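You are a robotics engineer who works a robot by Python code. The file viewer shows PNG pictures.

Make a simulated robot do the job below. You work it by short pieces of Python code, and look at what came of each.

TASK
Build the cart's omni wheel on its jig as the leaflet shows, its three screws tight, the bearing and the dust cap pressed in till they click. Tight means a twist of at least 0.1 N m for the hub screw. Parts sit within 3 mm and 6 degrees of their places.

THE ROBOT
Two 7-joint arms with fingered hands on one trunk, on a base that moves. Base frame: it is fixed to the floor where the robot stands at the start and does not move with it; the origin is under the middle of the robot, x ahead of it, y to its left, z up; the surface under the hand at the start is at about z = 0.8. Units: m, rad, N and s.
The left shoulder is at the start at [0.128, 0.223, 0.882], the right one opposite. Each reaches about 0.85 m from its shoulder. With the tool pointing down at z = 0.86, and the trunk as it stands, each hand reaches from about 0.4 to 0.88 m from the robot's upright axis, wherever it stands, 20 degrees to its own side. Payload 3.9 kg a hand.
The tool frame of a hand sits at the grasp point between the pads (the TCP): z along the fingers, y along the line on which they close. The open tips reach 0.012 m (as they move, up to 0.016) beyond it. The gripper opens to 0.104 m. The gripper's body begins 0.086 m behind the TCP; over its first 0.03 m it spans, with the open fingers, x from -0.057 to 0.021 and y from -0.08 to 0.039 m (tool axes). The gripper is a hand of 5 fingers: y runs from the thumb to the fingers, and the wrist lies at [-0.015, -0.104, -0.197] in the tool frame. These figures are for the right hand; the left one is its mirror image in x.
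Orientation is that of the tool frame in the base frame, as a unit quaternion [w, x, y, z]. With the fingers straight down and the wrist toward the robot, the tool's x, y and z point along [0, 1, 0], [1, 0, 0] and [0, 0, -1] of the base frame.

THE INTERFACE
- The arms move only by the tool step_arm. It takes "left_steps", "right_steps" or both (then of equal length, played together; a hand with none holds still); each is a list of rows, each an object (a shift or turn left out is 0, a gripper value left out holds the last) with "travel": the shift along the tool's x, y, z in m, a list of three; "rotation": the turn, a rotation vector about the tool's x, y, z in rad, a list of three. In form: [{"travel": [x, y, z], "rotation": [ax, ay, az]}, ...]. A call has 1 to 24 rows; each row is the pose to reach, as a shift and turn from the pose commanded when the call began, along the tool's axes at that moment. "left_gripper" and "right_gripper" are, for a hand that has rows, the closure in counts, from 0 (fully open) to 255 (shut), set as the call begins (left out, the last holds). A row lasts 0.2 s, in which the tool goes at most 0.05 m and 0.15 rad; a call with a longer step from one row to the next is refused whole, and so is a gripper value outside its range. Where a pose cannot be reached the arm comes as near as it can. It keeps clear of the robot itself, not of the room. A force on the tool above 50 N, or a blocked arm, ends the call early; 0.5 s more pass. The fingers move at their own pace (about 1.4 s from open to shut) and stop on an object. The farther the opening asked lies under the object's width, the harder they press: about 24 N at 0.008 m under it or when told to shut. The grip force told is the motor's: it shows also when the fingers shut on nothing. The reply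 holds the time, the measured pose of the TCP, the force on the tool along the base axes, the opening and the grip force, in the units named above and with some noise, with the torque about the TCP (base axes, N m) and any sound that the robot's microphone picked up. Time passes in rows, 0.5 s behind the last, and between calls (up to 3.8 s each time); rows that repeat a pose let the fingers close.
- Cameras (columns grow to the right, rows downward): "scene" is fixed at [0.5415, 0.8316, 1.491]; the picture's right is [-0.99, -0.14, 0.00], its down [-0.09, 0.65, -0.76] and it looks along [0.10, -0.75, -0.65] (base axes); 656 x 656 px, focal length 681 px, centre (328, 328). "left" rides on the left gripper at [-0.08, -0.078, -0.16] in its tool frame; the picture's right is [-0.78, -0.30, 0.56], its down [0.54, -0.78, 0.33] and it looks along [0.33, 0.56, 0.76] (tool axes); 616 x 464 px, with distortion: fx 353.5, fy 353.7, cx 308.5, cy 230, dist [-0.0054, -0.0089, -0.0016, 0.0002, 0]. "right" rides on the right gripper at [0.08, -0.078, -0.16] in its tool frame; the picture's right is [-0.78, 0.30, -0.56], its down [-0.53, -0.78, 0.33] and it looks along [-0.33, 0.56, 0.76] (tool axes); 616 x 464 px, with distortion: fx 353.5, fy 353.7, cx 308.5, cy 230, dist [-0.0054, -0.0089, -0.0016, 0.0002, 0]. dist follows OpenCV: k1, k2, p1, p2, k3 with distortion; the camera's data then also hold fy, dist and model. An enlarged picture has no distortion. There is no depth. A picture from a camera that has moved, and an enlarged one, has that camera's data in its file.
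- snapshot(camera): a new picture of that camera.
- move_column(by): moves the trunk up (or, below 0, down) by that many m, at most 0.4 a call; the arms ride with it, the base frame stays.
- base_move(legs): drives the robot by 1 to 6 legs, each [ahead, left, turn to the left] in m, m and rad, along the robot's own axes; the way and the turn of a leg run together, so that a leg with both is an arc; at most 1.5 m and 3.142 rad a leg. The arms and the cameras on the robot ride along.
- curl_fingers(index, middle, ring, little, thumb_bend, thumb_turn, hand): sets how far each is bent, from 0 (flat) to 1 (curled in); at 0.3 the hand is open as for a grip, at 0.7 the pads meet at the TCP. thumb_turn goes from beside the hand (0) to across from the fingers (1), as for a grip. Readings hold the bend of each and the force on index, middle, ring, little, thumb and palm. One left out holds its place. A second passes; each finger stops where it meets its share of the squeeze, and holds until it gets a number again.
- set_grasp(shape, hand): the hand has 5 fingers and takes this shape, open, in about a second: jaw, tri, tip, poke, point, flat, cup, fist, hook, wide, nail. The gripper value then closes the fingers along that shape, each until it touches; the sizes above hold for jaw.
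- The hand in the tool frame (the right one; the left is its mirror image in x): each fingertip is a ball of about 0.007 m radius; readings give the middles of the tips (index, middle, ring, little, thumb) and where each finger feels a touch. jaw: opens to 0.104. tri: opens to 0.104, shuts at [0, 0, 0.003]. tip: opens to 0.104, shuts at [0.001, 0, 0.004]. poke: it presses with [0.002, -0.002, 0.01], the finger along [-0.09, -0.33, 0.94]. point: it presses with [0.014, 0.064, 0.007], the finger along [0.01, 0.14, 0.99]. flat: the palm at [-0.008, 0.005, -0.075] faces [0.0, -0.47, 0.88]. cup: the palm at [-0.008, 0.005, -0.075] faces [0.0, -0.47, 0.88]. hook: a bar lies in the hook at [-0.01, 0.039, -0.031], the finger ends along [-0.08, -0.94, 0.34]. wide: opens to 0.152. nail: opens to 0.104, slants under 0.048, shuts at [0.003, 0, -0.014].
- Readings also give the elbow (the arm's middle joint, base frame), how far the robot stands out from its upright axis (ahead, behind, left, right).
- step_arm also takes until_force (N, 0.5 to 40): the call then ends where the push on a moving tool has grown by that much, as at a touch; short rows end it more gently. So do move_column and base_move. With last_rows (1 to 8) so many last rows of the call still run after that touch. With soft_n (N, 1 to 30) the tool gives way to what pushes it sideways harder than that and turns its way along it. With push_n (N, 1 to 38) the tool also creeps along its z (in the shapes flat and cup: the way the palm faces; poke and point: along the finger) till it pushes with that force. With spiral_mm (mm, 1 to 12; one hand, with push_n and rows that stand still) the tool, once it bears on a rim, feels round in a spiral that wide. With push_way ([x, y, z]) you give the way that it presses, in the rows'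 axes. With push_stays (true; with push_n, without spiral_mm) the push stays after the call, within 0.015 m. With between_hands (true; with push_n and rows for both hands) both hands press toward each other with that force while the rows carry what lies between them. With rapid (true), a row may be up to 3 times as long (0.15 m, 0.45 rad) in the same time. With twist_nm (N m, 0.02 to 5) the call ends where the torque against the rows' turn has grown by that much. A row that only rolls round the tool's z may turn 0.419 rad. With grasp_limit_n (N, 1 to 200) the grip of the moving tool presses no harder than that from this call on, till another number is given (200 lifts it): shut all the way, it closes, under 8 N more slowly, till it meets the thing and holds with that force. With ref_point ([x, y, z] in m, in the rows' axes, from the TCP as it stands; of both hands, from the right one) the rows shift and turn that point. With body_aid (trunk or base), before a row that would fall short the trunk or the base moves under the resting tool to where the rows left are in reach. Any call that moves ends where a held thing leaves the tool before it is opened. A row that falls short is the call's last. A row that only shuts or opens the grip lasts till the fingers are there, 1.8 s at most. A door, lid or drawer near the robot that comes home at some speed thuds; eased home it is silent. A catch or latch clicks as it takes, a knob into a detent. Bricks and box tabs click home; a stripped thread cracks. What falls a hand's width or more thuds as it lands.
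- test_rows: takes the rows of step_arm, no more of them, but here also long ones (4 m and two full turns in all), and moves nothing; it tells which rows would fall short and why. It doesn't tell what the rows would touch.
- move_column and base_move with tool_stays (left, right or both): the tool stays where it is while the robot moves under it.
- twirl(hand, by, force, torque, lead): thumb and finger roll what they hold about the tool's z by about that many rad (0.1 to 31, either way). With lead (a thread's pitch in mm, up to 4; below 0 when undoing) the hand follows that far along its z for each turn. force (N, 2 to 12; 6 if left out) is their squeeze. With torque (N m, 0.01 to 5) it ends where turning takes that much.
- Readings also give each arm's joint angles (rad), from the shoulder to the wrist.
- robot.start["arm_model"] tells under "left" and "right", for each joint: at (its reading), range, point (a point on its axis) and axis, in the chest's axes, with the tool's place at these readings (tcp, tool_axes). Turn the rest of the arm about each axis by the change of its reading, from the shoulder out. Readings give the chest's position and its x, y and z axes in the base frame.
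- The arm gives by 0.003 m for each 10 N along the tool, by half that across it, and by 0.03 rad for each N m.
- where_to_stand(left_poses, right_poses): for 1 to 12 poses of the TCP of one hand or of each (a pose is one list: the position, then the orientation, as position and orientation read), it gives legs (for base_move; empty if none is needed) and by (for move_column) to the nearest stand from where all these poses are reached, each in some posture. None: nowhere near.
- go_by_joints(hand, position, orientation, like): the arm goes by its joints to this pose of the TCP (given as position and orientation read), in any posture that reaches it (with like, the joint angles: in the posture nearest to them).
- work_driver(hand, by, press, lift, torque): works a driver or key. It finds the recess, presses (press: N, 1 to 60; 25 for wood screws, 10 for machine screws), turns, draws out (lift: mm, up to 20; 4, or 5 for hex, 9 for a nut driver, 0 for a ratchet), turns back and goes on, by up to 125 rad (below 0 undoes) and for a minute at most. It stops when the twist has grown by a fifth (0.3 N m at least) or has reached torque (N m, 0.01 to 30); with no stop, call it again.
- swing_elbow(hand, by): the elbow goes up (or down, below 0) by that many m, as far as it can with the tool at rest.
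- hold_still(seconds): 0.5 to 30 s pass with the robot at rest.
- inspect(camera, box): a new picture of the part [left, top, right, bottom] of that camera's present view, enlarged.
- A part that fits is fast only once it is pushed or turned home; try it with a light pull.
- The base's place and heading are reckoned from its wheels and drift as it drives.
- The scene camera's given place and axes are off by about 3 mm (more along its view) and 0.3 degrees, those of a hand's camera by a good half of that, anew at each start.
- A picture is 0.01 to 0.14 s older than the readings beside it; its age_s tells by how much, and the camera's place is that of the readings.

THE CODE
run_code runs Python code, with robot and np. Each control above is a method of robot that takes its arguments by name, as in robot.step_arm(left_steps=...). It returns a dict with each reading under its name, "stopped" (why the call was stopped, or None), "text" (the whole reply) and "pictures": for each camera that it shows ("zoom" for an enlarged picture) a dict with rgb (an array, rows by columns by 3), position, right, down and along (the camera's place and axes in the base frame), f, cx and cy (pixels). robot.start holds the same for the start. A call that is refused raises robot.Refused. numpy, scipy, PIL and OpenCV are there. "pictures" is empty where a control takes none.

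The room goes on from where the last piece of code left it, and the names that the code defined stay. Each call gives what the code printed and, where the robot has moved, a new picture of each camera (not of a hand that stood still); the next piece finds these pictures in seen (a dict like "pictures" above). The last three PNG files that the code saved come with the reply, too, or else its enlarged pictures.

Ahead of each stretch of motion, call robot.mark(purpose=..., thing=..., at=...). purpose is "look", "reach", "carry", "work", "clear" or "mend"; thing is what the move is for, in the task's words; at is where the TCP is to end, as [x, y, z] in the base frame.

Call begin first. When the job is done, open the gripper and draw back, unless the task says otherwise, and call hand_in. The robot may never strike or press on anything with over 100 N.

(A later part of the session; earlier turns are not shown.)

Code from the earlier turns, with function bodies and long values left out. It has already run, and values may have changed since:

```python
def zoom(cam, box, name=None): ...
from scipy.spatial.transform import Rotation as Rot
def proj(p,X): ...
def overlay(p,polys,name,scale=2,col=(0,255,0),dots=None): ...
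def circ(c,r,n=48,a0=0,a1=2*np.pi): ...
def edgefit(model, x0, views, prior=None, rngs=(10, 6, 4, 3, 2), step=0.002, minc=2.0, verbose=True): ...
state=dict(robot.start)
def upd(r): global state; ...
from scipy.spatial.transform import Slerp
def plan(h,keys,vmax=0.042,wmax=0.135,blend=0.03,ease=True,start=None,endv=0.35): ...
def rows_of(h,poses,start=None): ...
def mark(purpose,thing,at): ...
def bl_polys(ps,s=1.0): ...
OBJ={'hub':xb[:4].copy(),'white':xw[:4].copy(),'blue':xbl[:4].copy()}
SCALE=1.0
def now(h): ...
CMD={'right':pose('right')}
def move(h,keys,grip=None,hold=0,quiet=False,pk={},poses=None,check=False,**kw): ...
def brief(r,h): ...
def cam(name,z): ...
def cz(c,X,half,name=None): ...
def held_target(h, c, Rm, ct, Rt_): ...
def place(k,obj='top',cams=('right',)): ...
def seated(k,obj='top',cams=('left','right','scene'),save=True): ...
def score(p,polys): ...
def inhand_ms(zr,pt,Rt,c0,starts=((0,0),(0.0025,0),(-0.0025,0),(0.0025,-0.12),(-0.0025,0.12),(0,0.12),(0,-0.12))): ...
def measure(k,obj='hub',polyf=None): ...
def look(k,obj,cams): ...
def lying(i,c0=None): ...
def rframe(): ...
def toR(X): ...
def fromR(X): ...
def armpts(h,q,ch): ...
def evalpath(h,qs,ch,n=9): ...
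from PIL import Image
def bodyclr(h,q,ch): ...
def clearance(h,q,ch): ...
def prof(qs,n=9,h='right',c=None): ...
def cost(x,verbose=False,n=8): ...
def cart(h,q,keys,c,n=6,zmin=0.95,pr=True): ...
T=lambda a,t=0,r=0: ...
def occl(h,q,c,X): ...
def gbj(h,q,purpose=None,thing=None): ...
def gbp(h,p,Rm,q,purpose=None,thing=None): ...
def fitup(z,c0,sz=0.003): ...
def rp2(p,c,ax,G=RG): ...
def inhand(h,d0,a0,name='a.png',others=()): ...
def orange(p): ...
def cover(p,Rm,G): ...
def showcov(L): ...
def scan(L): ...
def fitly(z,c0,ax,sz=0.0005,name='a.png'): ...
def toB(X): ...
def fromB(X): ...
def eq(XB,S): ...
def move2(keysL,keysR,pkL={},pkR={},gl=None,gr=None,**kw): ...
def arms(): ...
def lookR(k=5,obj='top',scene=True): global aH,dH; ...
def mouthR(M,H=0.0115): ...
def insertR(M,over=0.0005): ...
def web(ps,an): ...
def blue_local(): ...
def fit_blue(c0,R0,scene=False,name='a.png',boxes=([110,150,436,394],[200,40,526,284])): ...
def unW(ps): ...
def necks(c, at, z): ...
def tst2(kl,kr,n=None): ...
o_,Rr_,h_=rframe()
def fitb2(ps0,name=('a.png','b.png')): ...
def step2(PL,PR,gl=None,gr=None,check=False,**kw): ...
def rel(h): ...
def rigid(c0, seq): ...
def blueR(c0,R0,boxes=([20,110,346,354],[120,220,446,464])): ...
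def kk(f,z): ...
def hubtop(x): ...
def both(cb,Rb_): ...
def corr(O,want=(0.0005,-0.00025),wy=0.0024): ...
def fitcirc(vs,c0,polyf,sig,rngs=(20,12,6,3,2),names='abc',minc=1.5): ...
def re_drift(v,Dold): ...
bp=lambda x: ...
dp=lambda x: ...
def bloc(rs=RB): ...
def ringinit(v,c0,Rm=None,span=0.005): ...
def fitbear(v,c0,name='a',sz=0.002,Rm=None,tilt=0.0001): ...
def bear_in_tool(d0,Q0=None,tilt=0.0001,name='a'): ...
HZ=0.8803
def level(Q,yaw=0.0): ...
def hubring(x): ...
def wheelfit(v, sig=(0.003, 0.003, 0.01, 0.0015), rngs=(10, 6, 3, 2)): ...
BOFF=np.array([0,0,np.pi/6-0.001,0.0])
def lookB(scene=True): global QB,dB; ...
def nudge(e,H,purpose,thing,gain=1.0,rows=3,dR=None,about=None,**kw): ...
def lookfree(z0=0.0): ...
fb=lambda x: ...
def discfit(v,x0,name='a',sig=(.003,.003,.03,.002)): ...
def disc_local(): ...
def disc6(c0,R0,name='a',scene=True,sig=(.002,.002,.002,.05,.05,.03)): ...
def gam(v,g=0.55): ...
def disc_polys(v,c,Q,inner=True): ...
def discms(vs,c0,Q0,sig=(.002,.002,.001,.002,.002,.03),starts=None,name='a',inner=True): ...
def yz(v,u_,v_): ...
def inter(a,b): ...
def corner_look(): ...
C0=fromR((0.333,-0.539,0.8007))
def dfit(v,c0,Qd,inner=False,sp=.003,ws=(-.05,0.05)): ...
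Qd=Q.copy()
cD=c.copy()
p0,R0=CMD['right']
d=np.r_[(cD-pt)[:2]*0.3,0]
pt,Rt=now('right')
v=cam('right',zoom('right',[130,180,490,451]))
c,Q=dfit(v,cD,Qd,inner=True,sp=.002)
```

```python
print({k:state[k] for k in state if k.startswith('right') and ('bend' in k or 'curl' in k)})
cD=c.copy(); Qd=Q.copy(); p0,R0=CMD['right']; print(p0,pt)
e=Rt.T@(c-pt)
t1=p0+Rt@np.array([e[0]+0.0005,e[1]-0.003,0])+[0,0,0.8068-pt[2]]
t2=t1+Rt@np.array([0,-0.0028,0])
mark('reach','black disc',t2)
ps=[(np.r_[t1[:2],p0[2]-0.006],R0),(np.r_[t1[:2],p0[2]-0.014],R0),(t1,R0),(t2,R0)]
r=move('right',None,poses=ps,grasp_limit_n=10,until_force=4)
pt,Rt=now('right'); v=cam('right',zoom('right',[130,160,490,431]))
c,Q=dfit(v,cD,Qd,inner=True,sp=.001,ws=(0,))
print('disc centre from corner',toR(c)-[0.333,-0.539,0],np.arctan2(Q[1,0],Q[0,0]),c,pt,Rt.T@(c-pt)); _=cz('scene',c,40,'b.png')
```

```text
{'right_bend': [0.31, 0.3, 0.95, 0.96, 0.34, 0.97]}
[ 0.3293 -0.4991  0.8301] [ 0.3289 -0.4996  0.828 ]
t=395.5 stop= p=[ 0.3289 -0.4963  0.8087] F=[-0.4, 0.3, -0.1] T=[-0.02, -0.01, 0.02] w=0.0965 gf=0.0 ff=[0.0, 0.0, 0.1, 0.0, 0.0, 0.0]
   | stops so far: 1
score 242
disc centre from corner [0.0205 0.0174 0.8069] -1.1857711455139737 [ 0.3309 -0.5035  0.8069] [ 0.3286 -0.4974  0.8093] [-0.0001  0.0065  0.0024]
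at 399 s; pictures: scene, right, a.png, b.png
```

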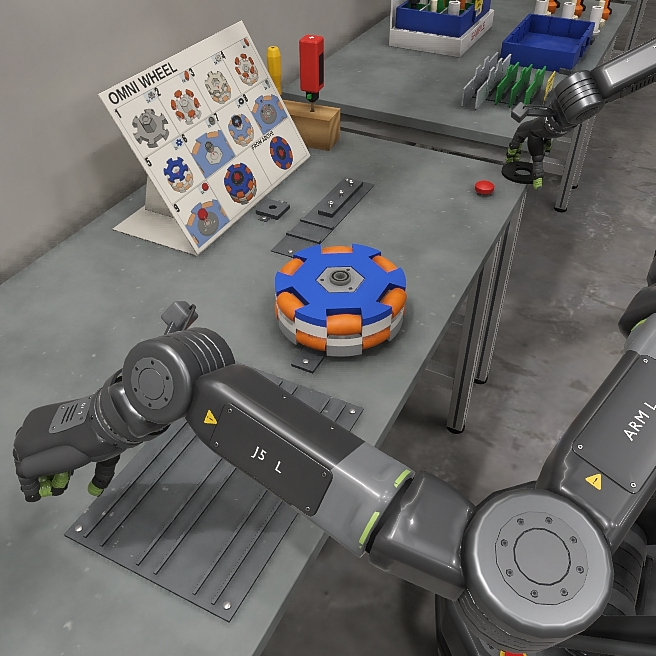

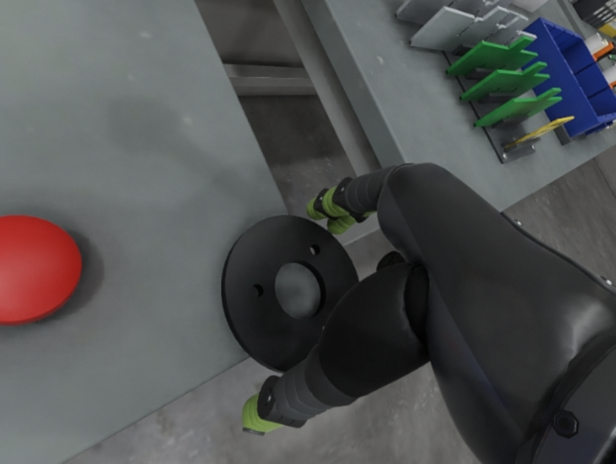

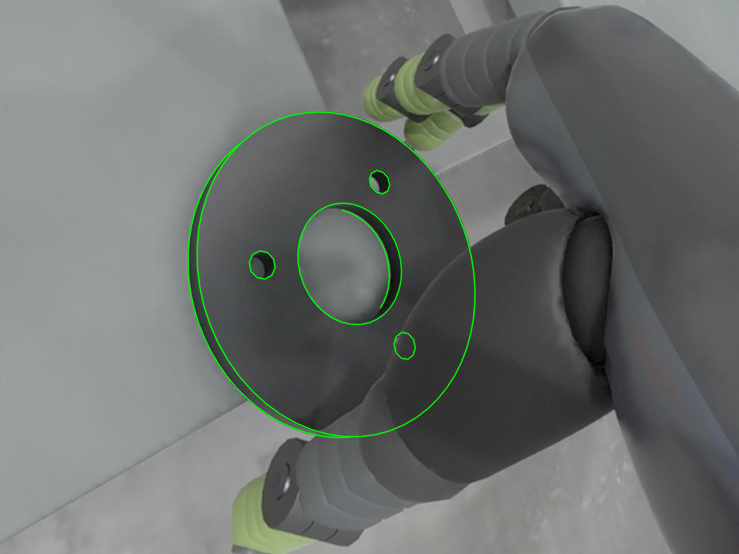

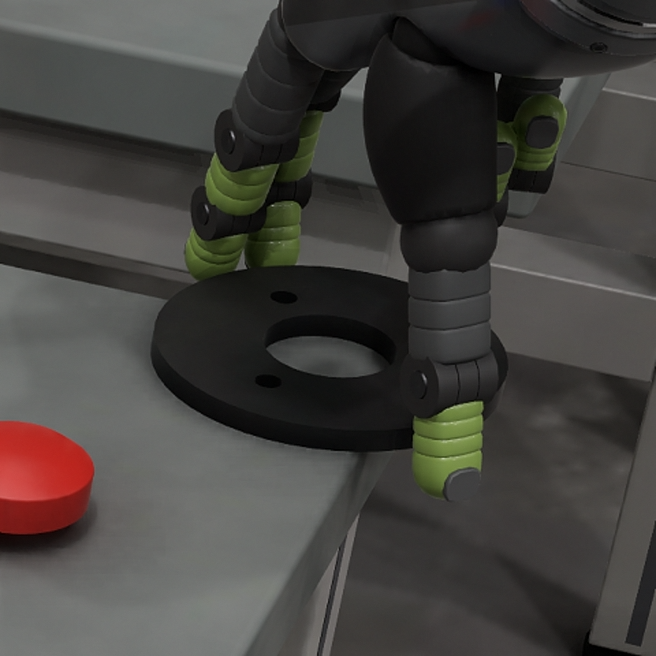

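```python
def balls(h,Pt=None,idx=(0,1,4)):
    pt,Rt=Pt if Pt else now(h); return [pt+Rt@np.array(state[h+'_fingertips'][i]) for i in idx]
def ballc(v,X,r=0.007):
    a=(X-v['position']); a/=np.linalg.norm(a); e1=np.cross(a,[0,0,1.]); e1/=np.linalg.norm(e1); e2=np.cross(a,e1)
    t=np.linspace(0,2*np.pi,30); return X+r*(np.outer(np.cos(t),e1)+np.outer(np.sin(t),e2))
rel=[]
for k in range(3):
    v=cam('right',zoom('right',[160,170,440,450])); pt,Rt=now('right')
    c2,Q2=discms([v],c,Q,sig=(.004,.004,.004,.002,.002,.1),starts=[(0,0,0)])
    print(c2,pt,v['position'])
overlay(gam(v),disc_polys(v,c2,Q2)+[ballc(v,X) for X in balls('right',(pt,Rt))],'a.png',1.5)
vs=cz('scene',c,35); c3,Q3=discms([vs],c,Q,sig=(.004,.004,.0001,.002,.002,.1),starts=[(0,0,0),(.002,.003,0),(-.002,-.003,0)],name='b'); print(c3-c2)
overlay(gam(vs),disc_polys(vs,c3,Q3)+[ballc(vs,X+c3-c2) for X in balls('right',(pt,Rt))],'b.png',1.4)
print([ (X-c2).round(4) for X in balls('right',(pt,Rt))])
```

```text
score 242
[ 0.331  -0.5031  0.8078] [ 0.3287 -0.4974  0.8093] [ 0.3725 -0.3975  0.9691]
score 240
[ 0.331  -0.5031  0.8079] [ 0.3287 -0.4974  0.8093] [ 0.3725 -0.3975  0.9692]
score 241
[ 0.331  -0.5031  0.8078] [ 0.3287 -0.4974  0.8093] [ 0.3725 -0.3975  0.9691]
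score 268
[ 0.0016  0.0061 -0.0008]
[array([ 0.0265, -0.0446, -0.0011]), array([ 0.0105, -0.0523, -0.0024]), array([-0.024 ,  0.0601, -0.0012])]
at 407 s; pictures: a.png, b.png
```

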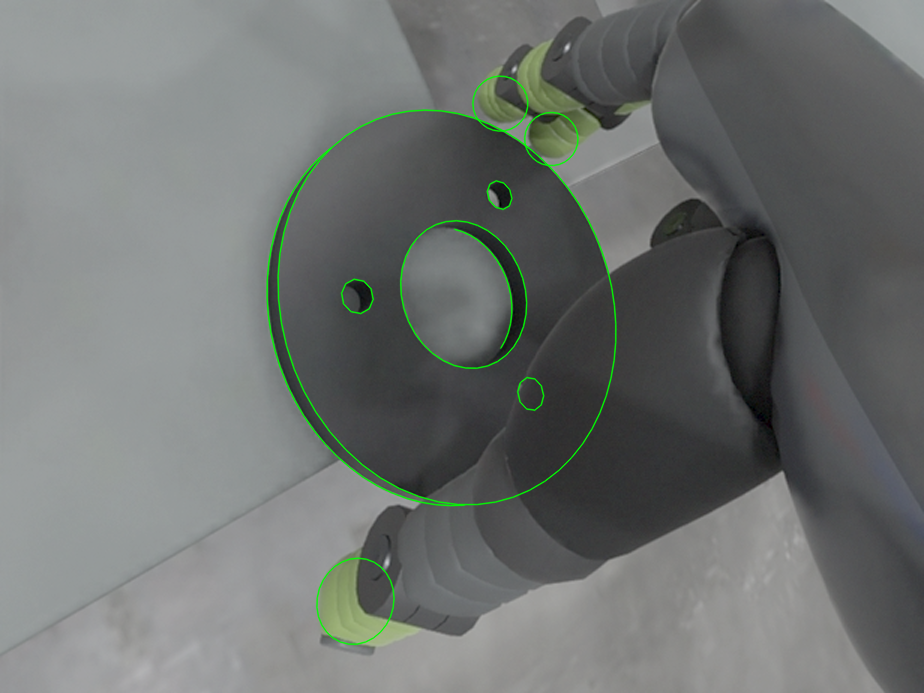

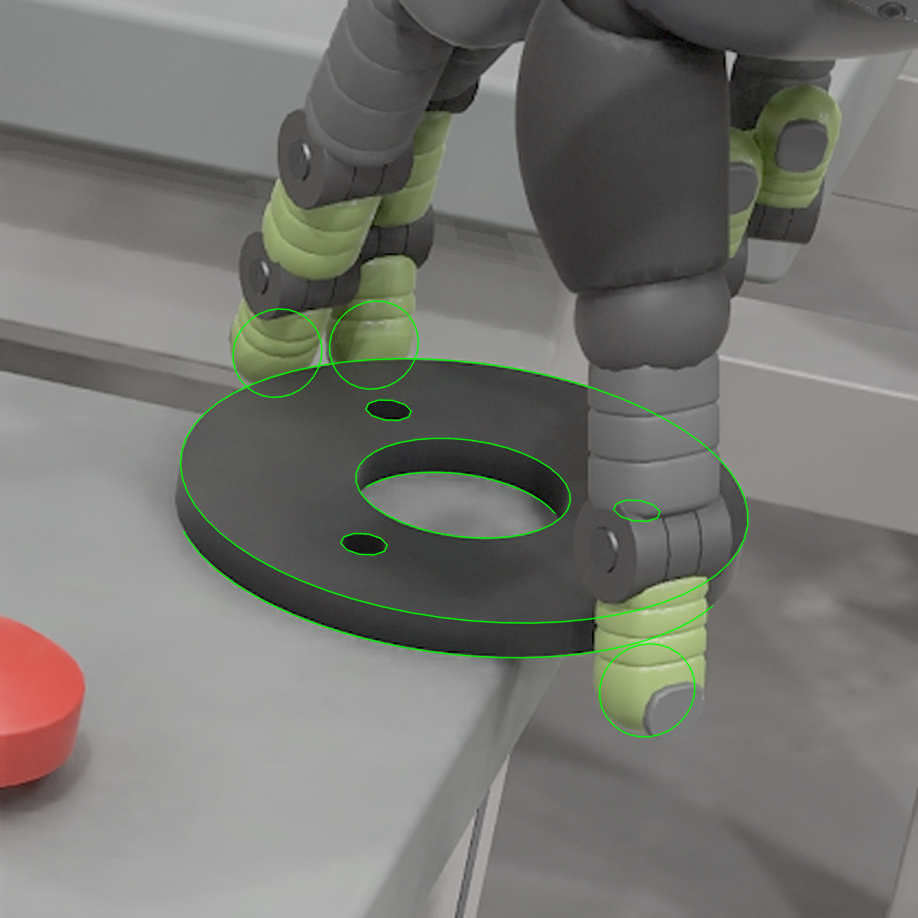

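```python
p0,R0=CMD['right']; t=p0+[0,0,-0.0027]+Rt@np.array([0,-0.0005,0])
mark('reach','black disc',t)
r=move('right',None,poses=[(t,R0)])
pt,Rt=now('right'); print(pt)
r=upd(robot.curl_fingers(hand='right',middle=0.315,thumb_bend=0.7)); brief(r,'right'); print(state['right_fingertips'],state['right_bend'],[ (k,state[k]) for k in state if k.startswith('right') and 'touch' in k])
def disclook(c,Q,box=[160,170,440,450],tilt=.03,scene=True):
    v=cam('right',zoom('right',box)); pt,Rt=now('right')
    c2,Q2=discms([v],c,Q,sig=(.004,.004,.004,tilt,tilt,.1),starts=[(0,0,0),(.002,0,0),(-.002,0,0),(0,.002,0),(0,-.002,0)])
    overlay(gam(v),disc_polys(v,c2,Q2)+[ballc(v,X) for X in balls('right',(pt,Rt))],'a.png',1.3)
    print('disc',c2,'normal',Q2[:,2],'yaw',np.arctan2(Q2[1,0],Q2[0,0]),'in tool',Rt.T@(c2-pt),'tcp',pt)
    if scene: Image.fromarray(gam(cz('scene',c2,35))['rgb']).save('b.png')
    return c2,Q2,v
c,Q,v=disclook(c2,Q2)
```

```text
t=408.1 stop= p=[ 0.3295 -0.4947  0.8048] F=[0.2, 0.4, 0.0] T=[0.02, 0.03, 0.01] w=0.0965 gf=0.1 ff=[0.0, 0.0, 0.0, 0.0, 0.0, 0.0]
   | stops so far: 1
[ 0.3301 -0.4961  0.8059]
t=410.1 stop= p=[ 0.3295 -0.4948  0.8049] F=[-1.4, 0.5, 0.1] T=[-0.01, -0.03, 0.04] w=0.0827 gf=4.9 ff=[2.3, 2.6, 0.1, 0.0, 5.7, 0.0]
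   | right_mean force: [-0.27, 0.6, 0.0]
   | right_touch: [[0.0067, 0.0541, -0.0004], [-0.0109, 0.0538, 0.0036], -, -, [0.0, -0.031, 0.0047]]
   | stops so far: 1
[[0.0081, 0.0606, 0.002], [-0.0118, 0.0588, 0.004], [-0.0246, -0.0068, -0.0554], [-0.0361, -0.0085, -0.0628], [0.0004, -0.0368, 0.0058]] [0.29, 0.3, 0.95, 0.96, 0.36, 0.99] [('right_touch', [[0.0067, 0.0541, -0.0004], [-0.0109, 0.0538, 0.0036], None, None, [0.0, -0.031, 0.0047]])]
score 109
disc [ 0.3329 -0.5043  0.8131] normal [-0.0229 -0.0179  0.9996] yaw -1.1399981537513877 in tool [-0.0003  0.0089 -0.0072] tcp [ 0.3299 -0.496   0.8059]
at 410 s; pictures: scene, right, a.png, b.png
```

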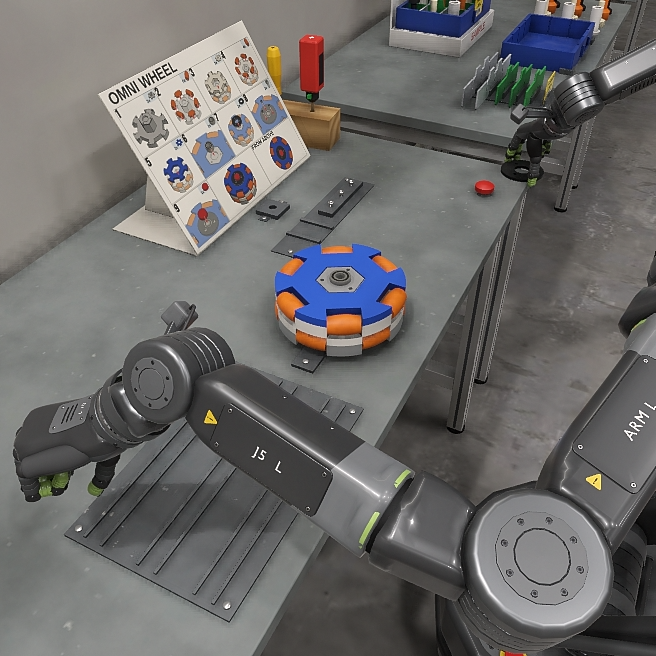

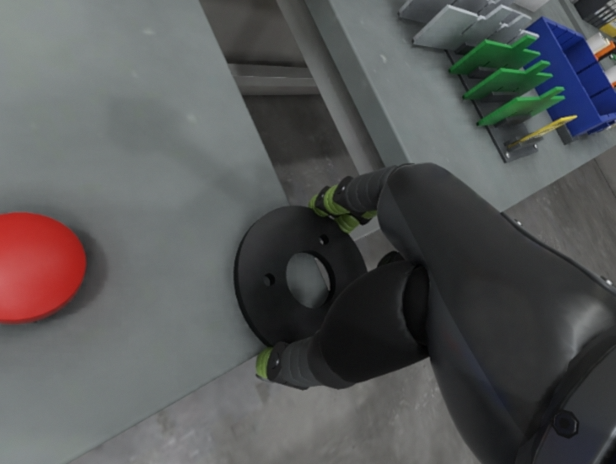

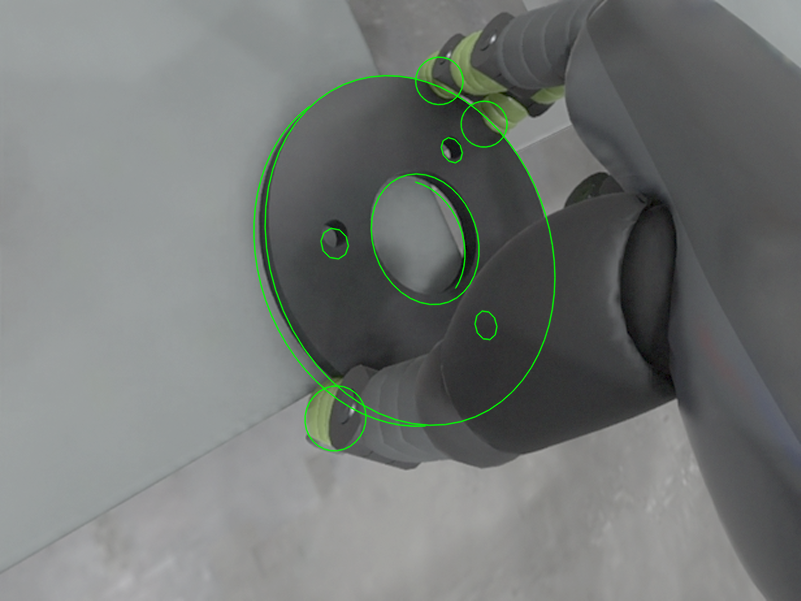

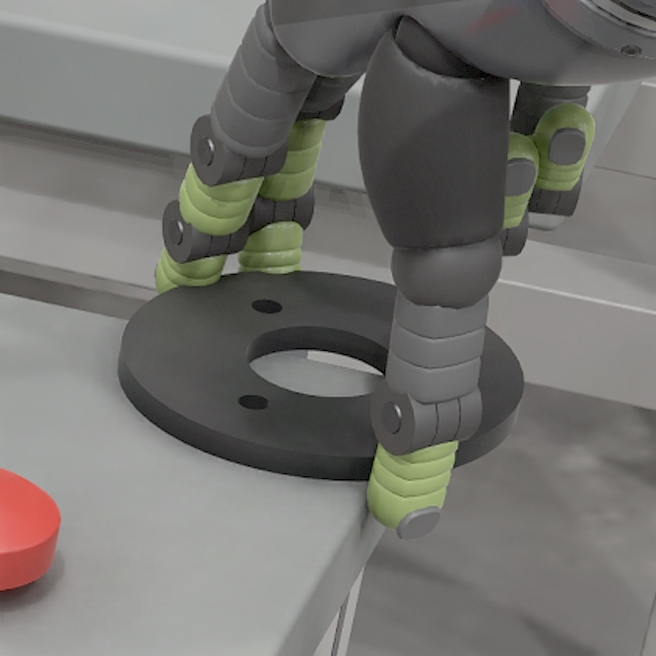

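```python
v=cam('right',zoom('right',[180,170,420,410])); pt,Rt=now('right')
best=[]
for z0 in (0.808,0.811):
  for rv in ([0,0,0],[0.06,0,0],[-0.06,0,0],[0,0.06,0],[0,-0.06,0]):
    Q0=Rot.from_rotvec(rv).as_matrix()@Qd
    import io,contextlib
    with contextlib.redirect_stdout(io.StringIO()) as s_:
        cc,QQ=discms([v],np.r_[(pt+Rt@[-0.001,0.0095,0])[:2],z0],Q0,sig=(.004,.004,.004,.1,.1,.1),starts=[(0,0,0),(0,0,-.05)])
    best.append((int(s_.getvalue().split()[-1]),cc,QQ))
best.sort(key=lambda b:-b[0])
for b in best[:4]: print(b[0],b[1],b[2][:,2],np.arctan2(b[2][1,0],b[2][0,0]))
_,c,Q=best[0]
overlay(gam(v),disc_polys(v,c,Q)+[ballc(v,X) for X in balls('right',(pt,Rt))],'a.png',1.5)
print([ (Q.T@(X-c)).round(4) for X in balls('right',(pt,Rt))],Rt.T@(c-pt),Rt.T@Q[:,2])
print([ (toR(X)-[0.333,-0.539,0]).round(4) for X in balls('right',(pt,Rt))],toR(c)-[0.333,-0.539,0])
```

```text
217 [ 0.3328 -0.5097  0.8071] [-0.0001  0.0028  1.    ] -1.165695779743924
216 [ 0.3328 -0.5097  0.8071] [-0.0008  0.0025  1.    ] -1.1649892868476974
215 [ 0.3328 -0.5094  0.8074] [-0.0022 -0.0004  1.    ] -1.1634064865271168
139 [ 0.3328 -0.5074  0.8095] [-0.0419  0.0071  0.9991] -1.1434520700628528
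[array([ 0.0471,  0.0091, -0.003 ]), array([ 0.0447, -0.0107, -0.0051]), array([-0.0505,  0.0042, -0.007 ])] [-0.0023  0.0138 -0.0011] [ 0.0064  0.0013 -1.    ]
[array([ 0.0624, -0.0169,  0.8042]), array([ 0.046 , -0.0283,  0.802 ]), array([-0.0061,  0.0527,  0.7999])] [0.0243 0.0122 0.8071]
at 410 s; pictures: a.png
```

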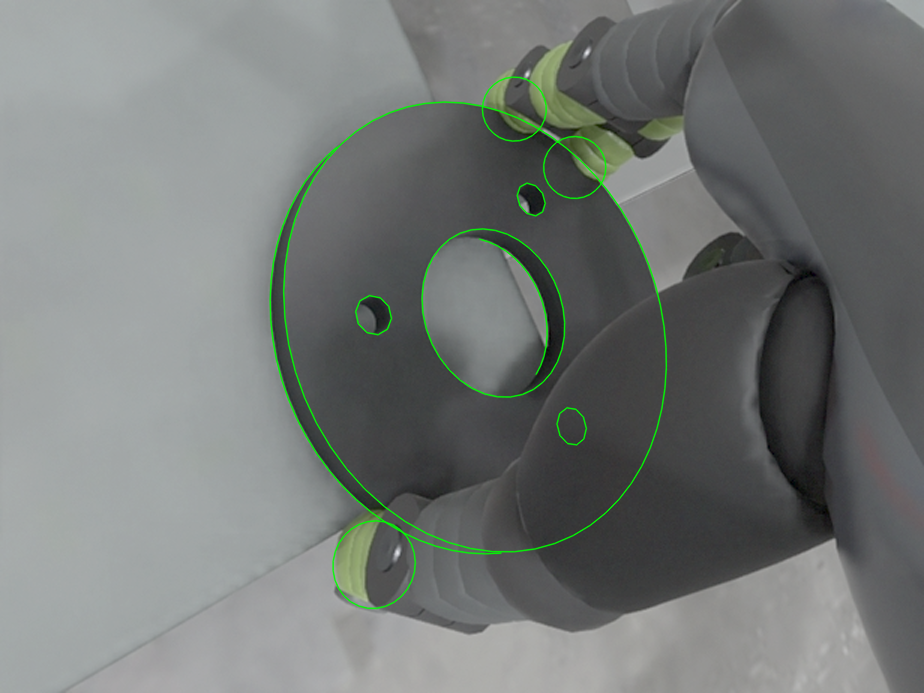

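```python
cD=c.copy(); QD=Q.copy(); offD=Rt.T@(c-pt); QDt=Rt.T@Q
p0,R0=CMD['right']; t=p0+Rr_@np.array([0,0.004,0.006])
mark('carry','black disc',t)
r=move('right',None,poses=[(p0+Rr_@np.array([0,0.0015,0.002]),R0),(t,R0)])
print(state['right_fingertips'],state['right_touch'])
def heldfit(box=[180,170,420,410],quiet=False,ov=True):
    v=cam('right',zoom('right',box)); pt,Rt=now('right'); best=[]
    for dz in (0,0.003):
        with contextlib.redirect_stdout(io.StringIO()) as s_:
            cc,QQ=discms([v],pt+Rt@(offD+[0,0,dz]),Rt@QDt,sig=(.004,.004,.004,.1,.1,.1),starts=[(0,0,0),(.002,0,0),(-.002,0,0),(0,.002,0),(0,-.002,0)])
        best.append((int(s_.getvalue().split()[-1]),cc,QQ))
    s,c,Q=max(best,key=lambda b:b[0])
    overlay(gam(v),disc_polys(v,c,Q),'a.png',1.3)
    print('score',s,'disc',c,'n',Q[:,2],'yaw',np.arctan2(Q[1,0],Q[0,0]),'in tool',Rt.T@(c-pt),'tcp',pt); return c,Q,v,pt,Rt
c,Q,v,pt,Rt=heldfit(); Image.fromarray(gam(cz('scene',c,35))['rgb']).save('b.png')
```

```text
t=411.0 stop= p=[ 0.3284 -0.493   0.8103] F=[-0.6, -0.2, -0.1] T=[-0.01, 0.02, -0.01] w=0.0826 gf=5.9 ff=[2.6, 3.2, 0.0, 0.0, 5.7, 0.0]
   | right_touch: [[0.0073, 0.0535, 0.0002], [-0.0096, 0.0532, 0.0041], -, -, [0.0006, -0.0312, 0.0051]]
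   | stops so far: 1
[[0.0081, 0.06, 0.0017], [-0.011, 0.0582, 0.0038], [-0.0246, -0.0068, -0.0554], [-0.0361, -0.0085, -0.0628], [0.0018, -0.0375, 0.0063]] [[0.0073, 0.0535, 0.0002], [-0.0096, 0.0532, 0.0041], None, None, [0.0006, -0.0312, 0.0051]]
score 205 disc [ 0.3332 -0.5047  0.8128] n [0.0275 0.0033 0.9996] yaw -1.1817037124984229 in tool [-0.0013  0.0127 -0.0011] tcp [ 0.3298 -0.4925  0.8116]
at 411 s; pictures: scene, right, a.png, b.png
```

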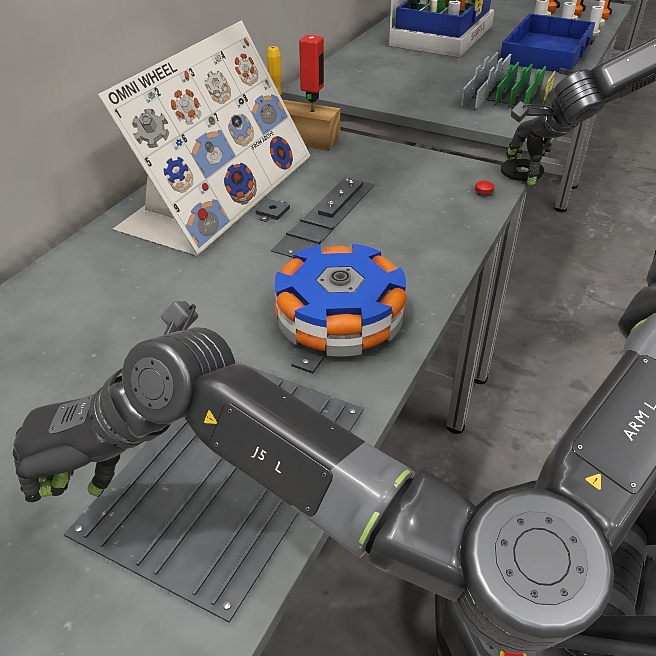

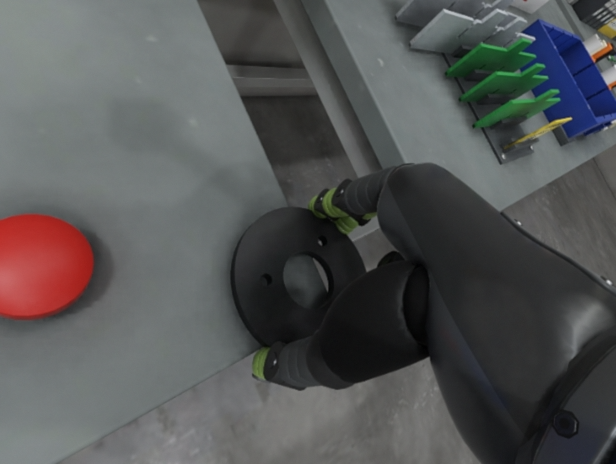

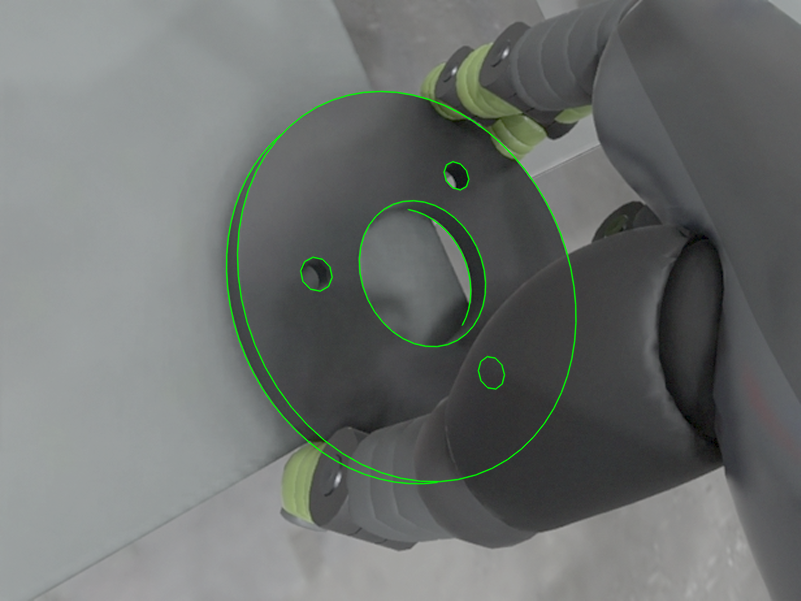

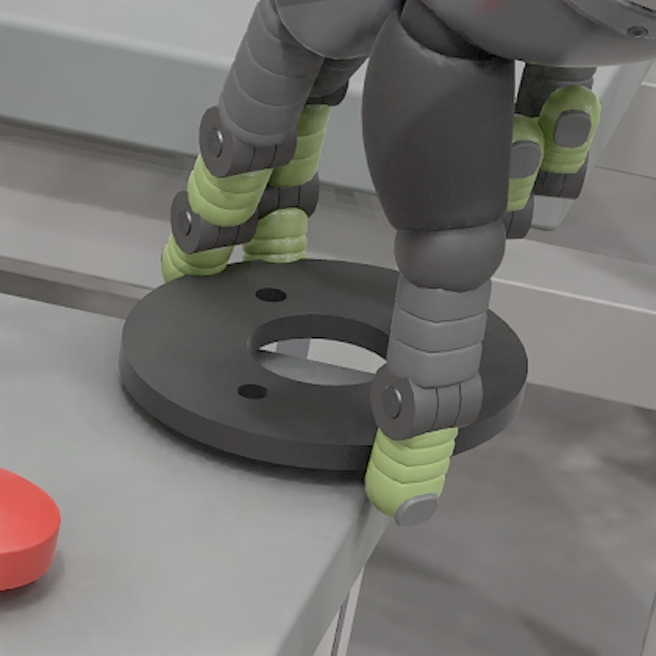

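```python
offD=Rt.T@(c-pt); QDt=Rt.T@Q
hub=np.r_[OBJ['hub'][:2],0]; print(OBJ['hub'])
Qt=Rot.from_euler('z',OBJ['hub'][2]).as_matrix()
pT,RT=held_target('right',c,Q,np.r_[hub[:2],0.904],Qt); print(pT,RT)
p0,R0=CMD['right']
SL=Slerp([0,1],Rot.from_matrix(np.array([R0,RT])))
keys=[(p0+Rr_@[0.002,0.004,0.014],R0),(p0+Rr_@[0.045,0.04,0.05],SL(0.08).as_matrix()),(fromR((0.47,-0.27,0.915)),SL(0.45).as_matrix()),(pT+Rr_@[0,-0.07,0.012],SL(0.92).as_matrix()),(pT,RT)]
ps=plan('right',keys,start=CMD['right'],vmax=0.033,wmax=0.1,blend=0.012); print(len(ps))
print(np.array([toR(p[0]) for p in ps]).round(3)[:6])
print(robot.test_rows(right_steps=rows_of('right',ps[:24],CMD['right']))['text'][:600])
```

```text
[0.6446 0.0288 0.2068 0.8341]
[0.6329 0.0294 0.9034] [[-0.1926  0.9813  0.0018]
 [ 0.9809  0.1924  0.0276]
 [ 0.0268  0.0071 -0.9996]]
22
[[ 0.354 -0.503  0.827]
 [ 0.373 -0.487  0.845]
 [ 0.393 -0.469  0.861]
 [ 0.405 -0.442  0.87 ]
 [ 0.416 -0.413  0.877]
 [ 0.427 -0.384  0.885]]
every row is in reach
right fingertips at the last pose, as now bent (base frame): [[0.69, 0.049, 0.903], [0.691, 0.03, 0.901], [0.63, 0.002, 0.959], [0.631, -0.01, 0.966], [0.596, 0.024, 0.898]]
at 411 s; pictures: scene
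```

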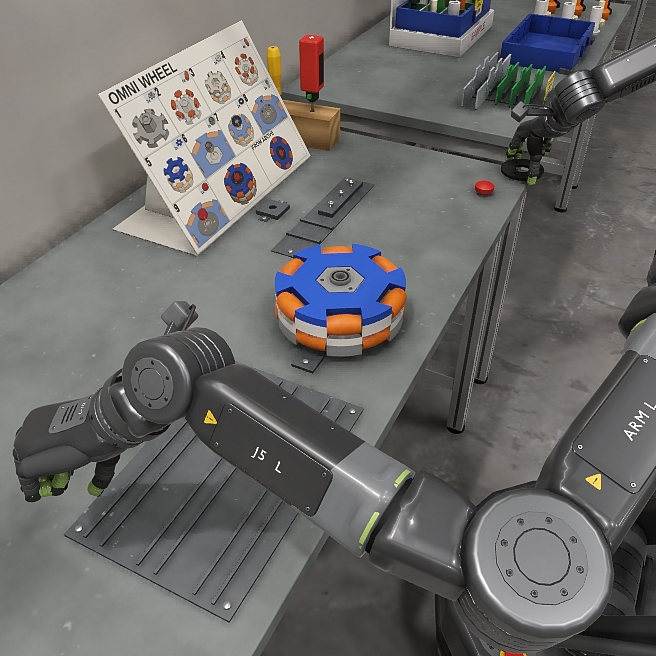

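```python
ps=[(p0+Rr_@[0.0005,0.002,0.006],R0)]+ps
mark('carry','black disc',pT)
r=move('right',None,poses=ps)
print(state['right_fingertips'],state['right_touch'])
c,Q,v,pt,Rt=heldfit(); Image.fromarray(gam(cz('scene',c,50))['rgb']).save('b.png'); arms()
```

```text
t=416.6 stop= p=[0.6334 0.0281 0.9055] F=[0.3, -0.3, -0.5] T=[0.0, 0.03, 0.01] w=0.0824 gf=5.6 ff=[2.3, 3.2, 0.0, 0.0, 5.4, 0.0]
   | right_touch: [[0.0064, 0.0545, 0.0013], [-0.0106, 0.0535, 0.0038], -, -, [0.0015, -0.0321, 0.0066]]
   | stops so far: 1
[[0.0081, 0.06, 0.0017], [-0.011, 0.0582, 0.0038], [-0.0246, -0.0068, -0.0554], [-0.0361, -0.0085, -0.0628], [0.0018, -0.0375, 0.0063]] [[0.0064, 0.0545, 0.0013], [-0.0106, 0.0535, 0.0038], None, None, [0.0015, -0.0321, 0.0066]]
score 207 disc [0.6465 0.0302 0.9058] n [-0.007   0.0244  0.9997] yaw 0.2025487815488327 in tool [-0.0014  0.0128 -0.0004] tcp [0.6337 0.0291 0.9052]
left q [0.749, 1.258, -0.511, 1.541, 0.834, -1.037, 0.661] elbow B [0.112 0.388 1.045] tcp B [0.548 0.419 0.92 ]
right q [1.199, 0.194, -1.134, 1.805, 0.689, -1.522, 0.827] elbow B [ 0.331 -0.412  0.99 ] tcp B [ 0.473 -0.065  0.906]
at 417 s; pictures: scene, right, a.png, b.png
```

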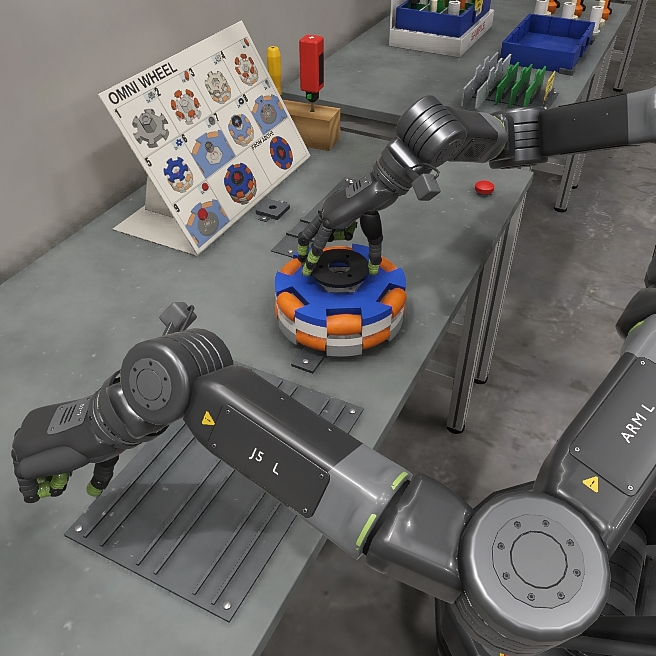

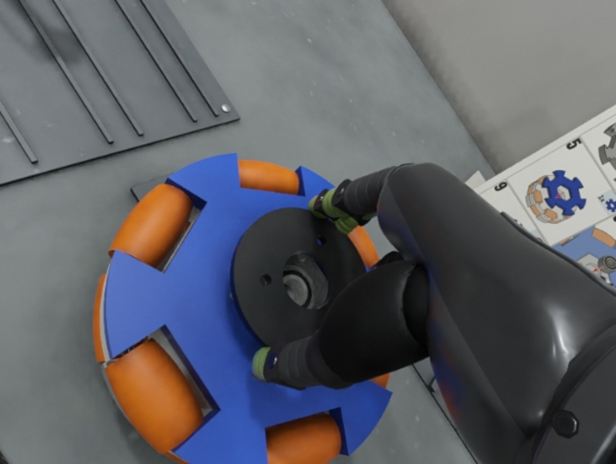

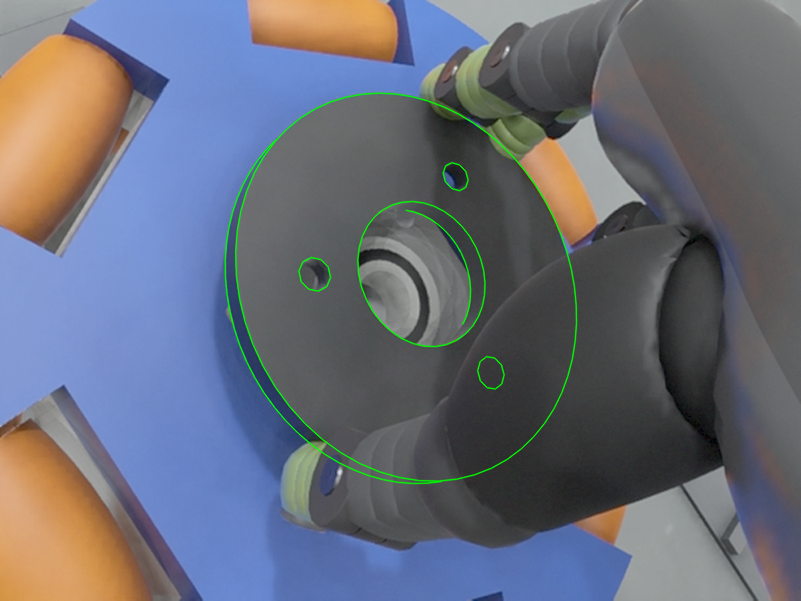

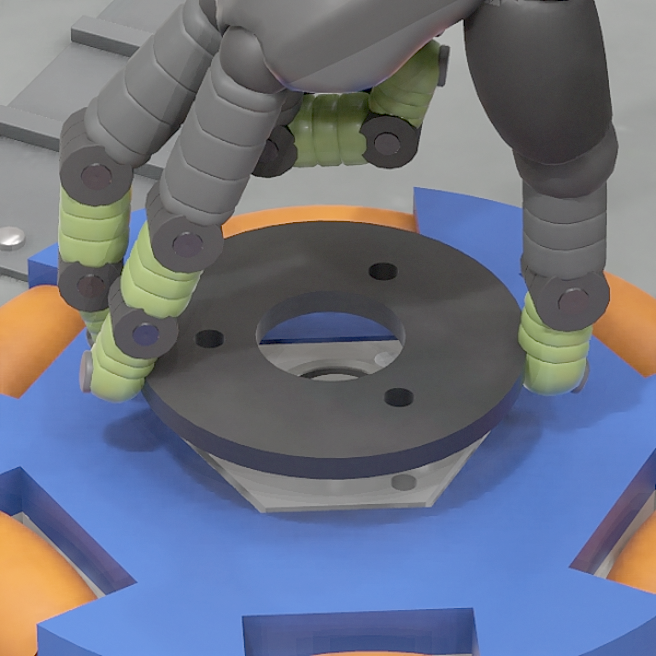

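```python
offD=Rt.T@(c-pt); QDt=Rt.T@Q
print(BOFF,SCALE)
def bluefit(v,name=None,x0=None,sig=(.003,.003,.01,.0015)):
    h0=np.r_[OBJ['hub'][:3],HZ] if x0 is None else x0
    f=lambda x:bl_polys(x+BOFF,SCALE)
    x=edgefit(lambda x:[(dict(v),f(x))],h0,[v],prior=lambda x:(x-h0)/np.array(sig),rngs=(10,6,3,2),step=0.0015,verbose=False)
    return x,f
def both(camn,box,c0,Q0,name,sz=.004):
    v=cam(camn,zoom(camn,box))
    x,f=bluefit(v)
    with contextlib.redirect_stdout(io.StringIO()) as s_:
        cc,QQ=discms([v],c0,Q0,sig=(.004,.004,sz,.05,.05,.1),starts=[(0,0,0),(.002,0,0),(-.002,0,0),(0,.002,0),(0,-.002,0)],name='tmp')
    overlay(gam(v),disc_polys(v,cc,QQ)+f(x)+[circ(np.r_[x[:2],x[3]+0.0062],0.016,40)],name+'.png',1.4)
    yw=np.arctan2(QQ[1,0],QQ[0,0])
    print(camn,'wheel',x,'disc-wheel',(cc-np.r_[x[:2],x[3]])*1e3,'n',QQ[:,2],'dyaw deg',round(np.degrees(yw-x[2]),2),s_.getvalue().strip())
    return cc,QQ,x
a1=both('right',[80,130,440,464],c,Q,'a')
a2=both('scene',[270,215,410,355],c,Q,'c',sz=.001)
```

```text
[0.     0.     0.5226 0.    ] 0.9976534832798322
right wheel [0.6452 0.0285 0.207  0.8809] disc-wheel [ 1.3348  1.799  24.7871] n [-0.0067  0.0252  0.9997] dyaw deg -0.07 score 201
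scene wheel [0.6461 0.0291 0.2043 0.88  ] disc-wheel [ 1.227   2.309  25.4699] n [-0.0076  0.0202  0.9998] dyaw deg -0.09 score 281
at 417 s; pictures: a.png, tmp.png, c.png
```

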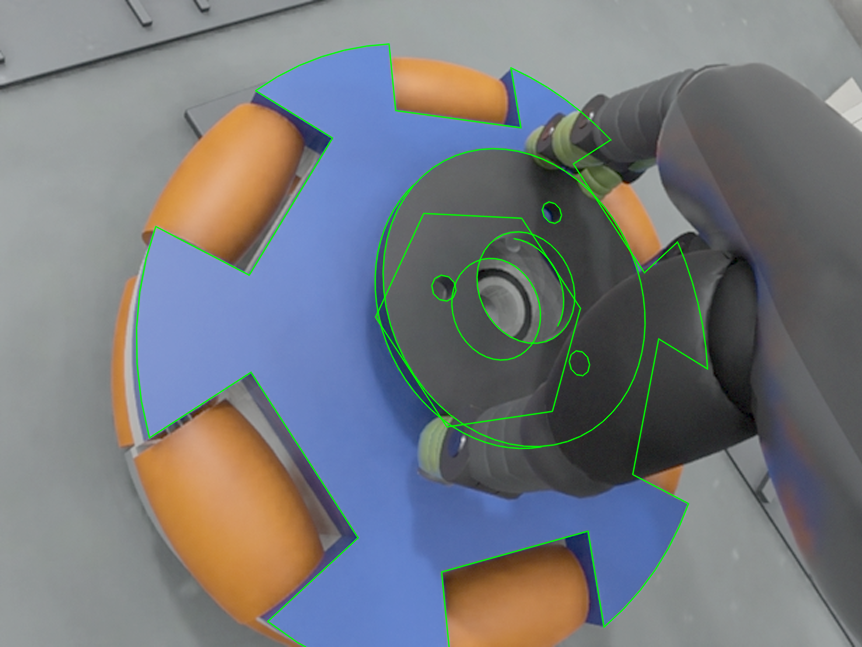

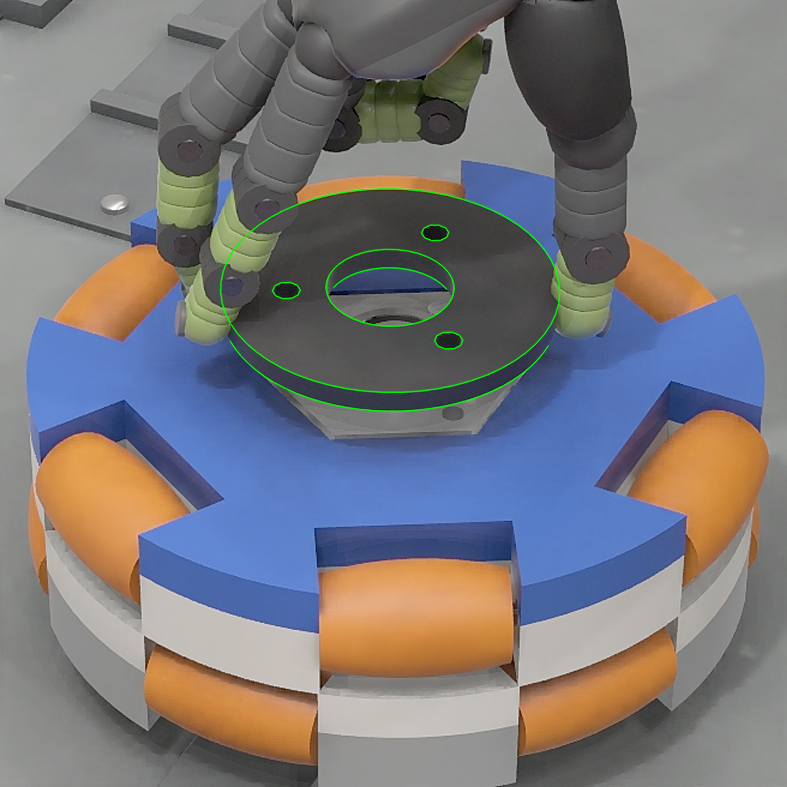

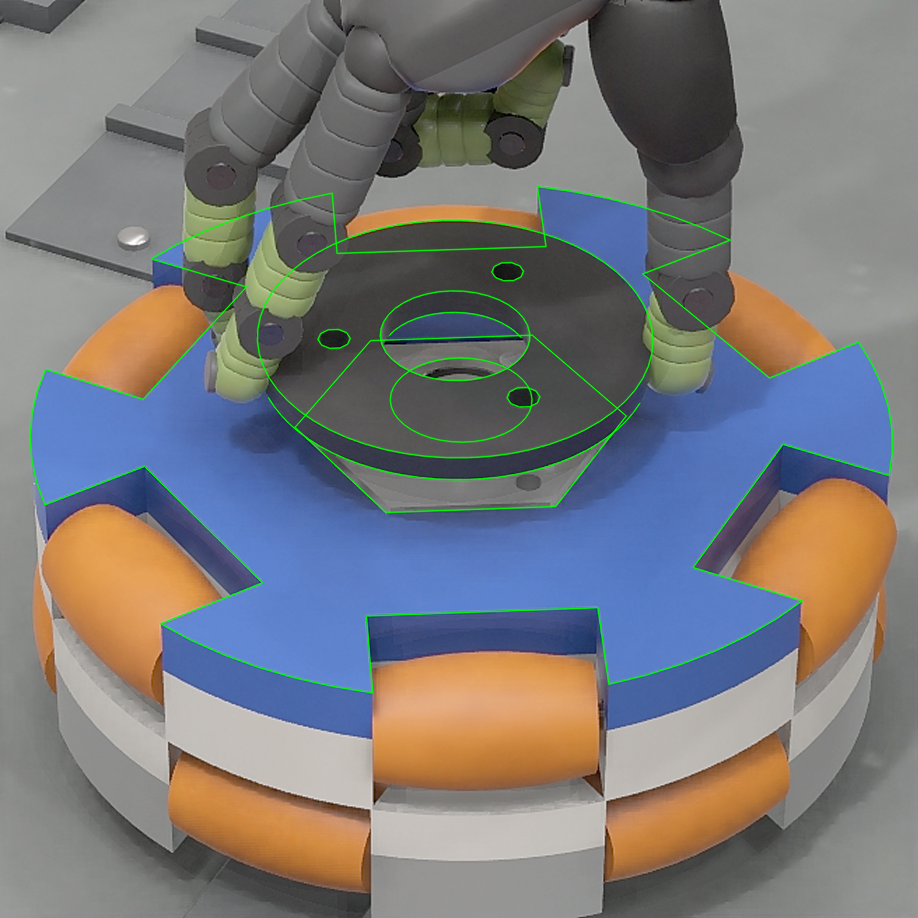

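```python
cc,QQ,x=a1
Qt=Rot.from_euler('z',x[2]).as_matrix()
Qm=Rot.from_rotvec((Rot.from_matrix(a1[1]).as_rotvec()+Rot.from_matrix(a2[1]).as_rotvec())/2).as_matrix()
pT,RT=held_target('right',cc,QQ,cc-np.array([0.0014,0.0017,0.0092]),Qt)
p0,R0=CMD['right']
mark('carry','black disc',pT)
r=move('right',None,poses=[(np.r_[pT[:2],p0[2]-0.004],RT),(np.r_[pT[:2],p0[2]-0.0075],RT),(pT,RT)],until_force=2.5)
pt,Rt=now('right'); c0=pt+Rt@offD; Q0=Rt@QDt
a1=both('right',[80,130,440,464],c0,Q0,'a')
a2=both('scene',[270,215,410,355],c0,Q0,'b',sz=.001); print(Rt.T@(a1[0]-pt))
```

```text
t=417.7 stop= p=[0.6306 0.0279 0.8943] F=[0.3, 1.1, -0.4] T=[0.01, 0.03, -0.02] w=0.0824 gf=5.4 ff=[2.3, 3.1, 0.0, 0.1, 5.4, 0.0]
   | right_touch: [[0.0068, 0.0533, 0.0009], [-0.01, 0.0527, 0.0042], -, -, [0.0009, -0.0318, 0.0058]]
   | stops so far: 1
right wheel [0.6435 0.0285 0.2061 0.8807] disc-wheel [-0.8005  0.7884 13.6265] n [-0.0022  0.0023  1.    ] dyaw deg -0.11 score 202
scene wheel [0.6461 0.0291 0.2039 0.88  ] disc-wheel [-1.4698  0.9616 14.6669] n [ 0.0067 -0.003   1.    ] dyaw deg -0.13 score 272
[-0.0015  0.0132  0.0003]
at 418 s; pictures: scene, right, a.png, tmp.png, b.png
```

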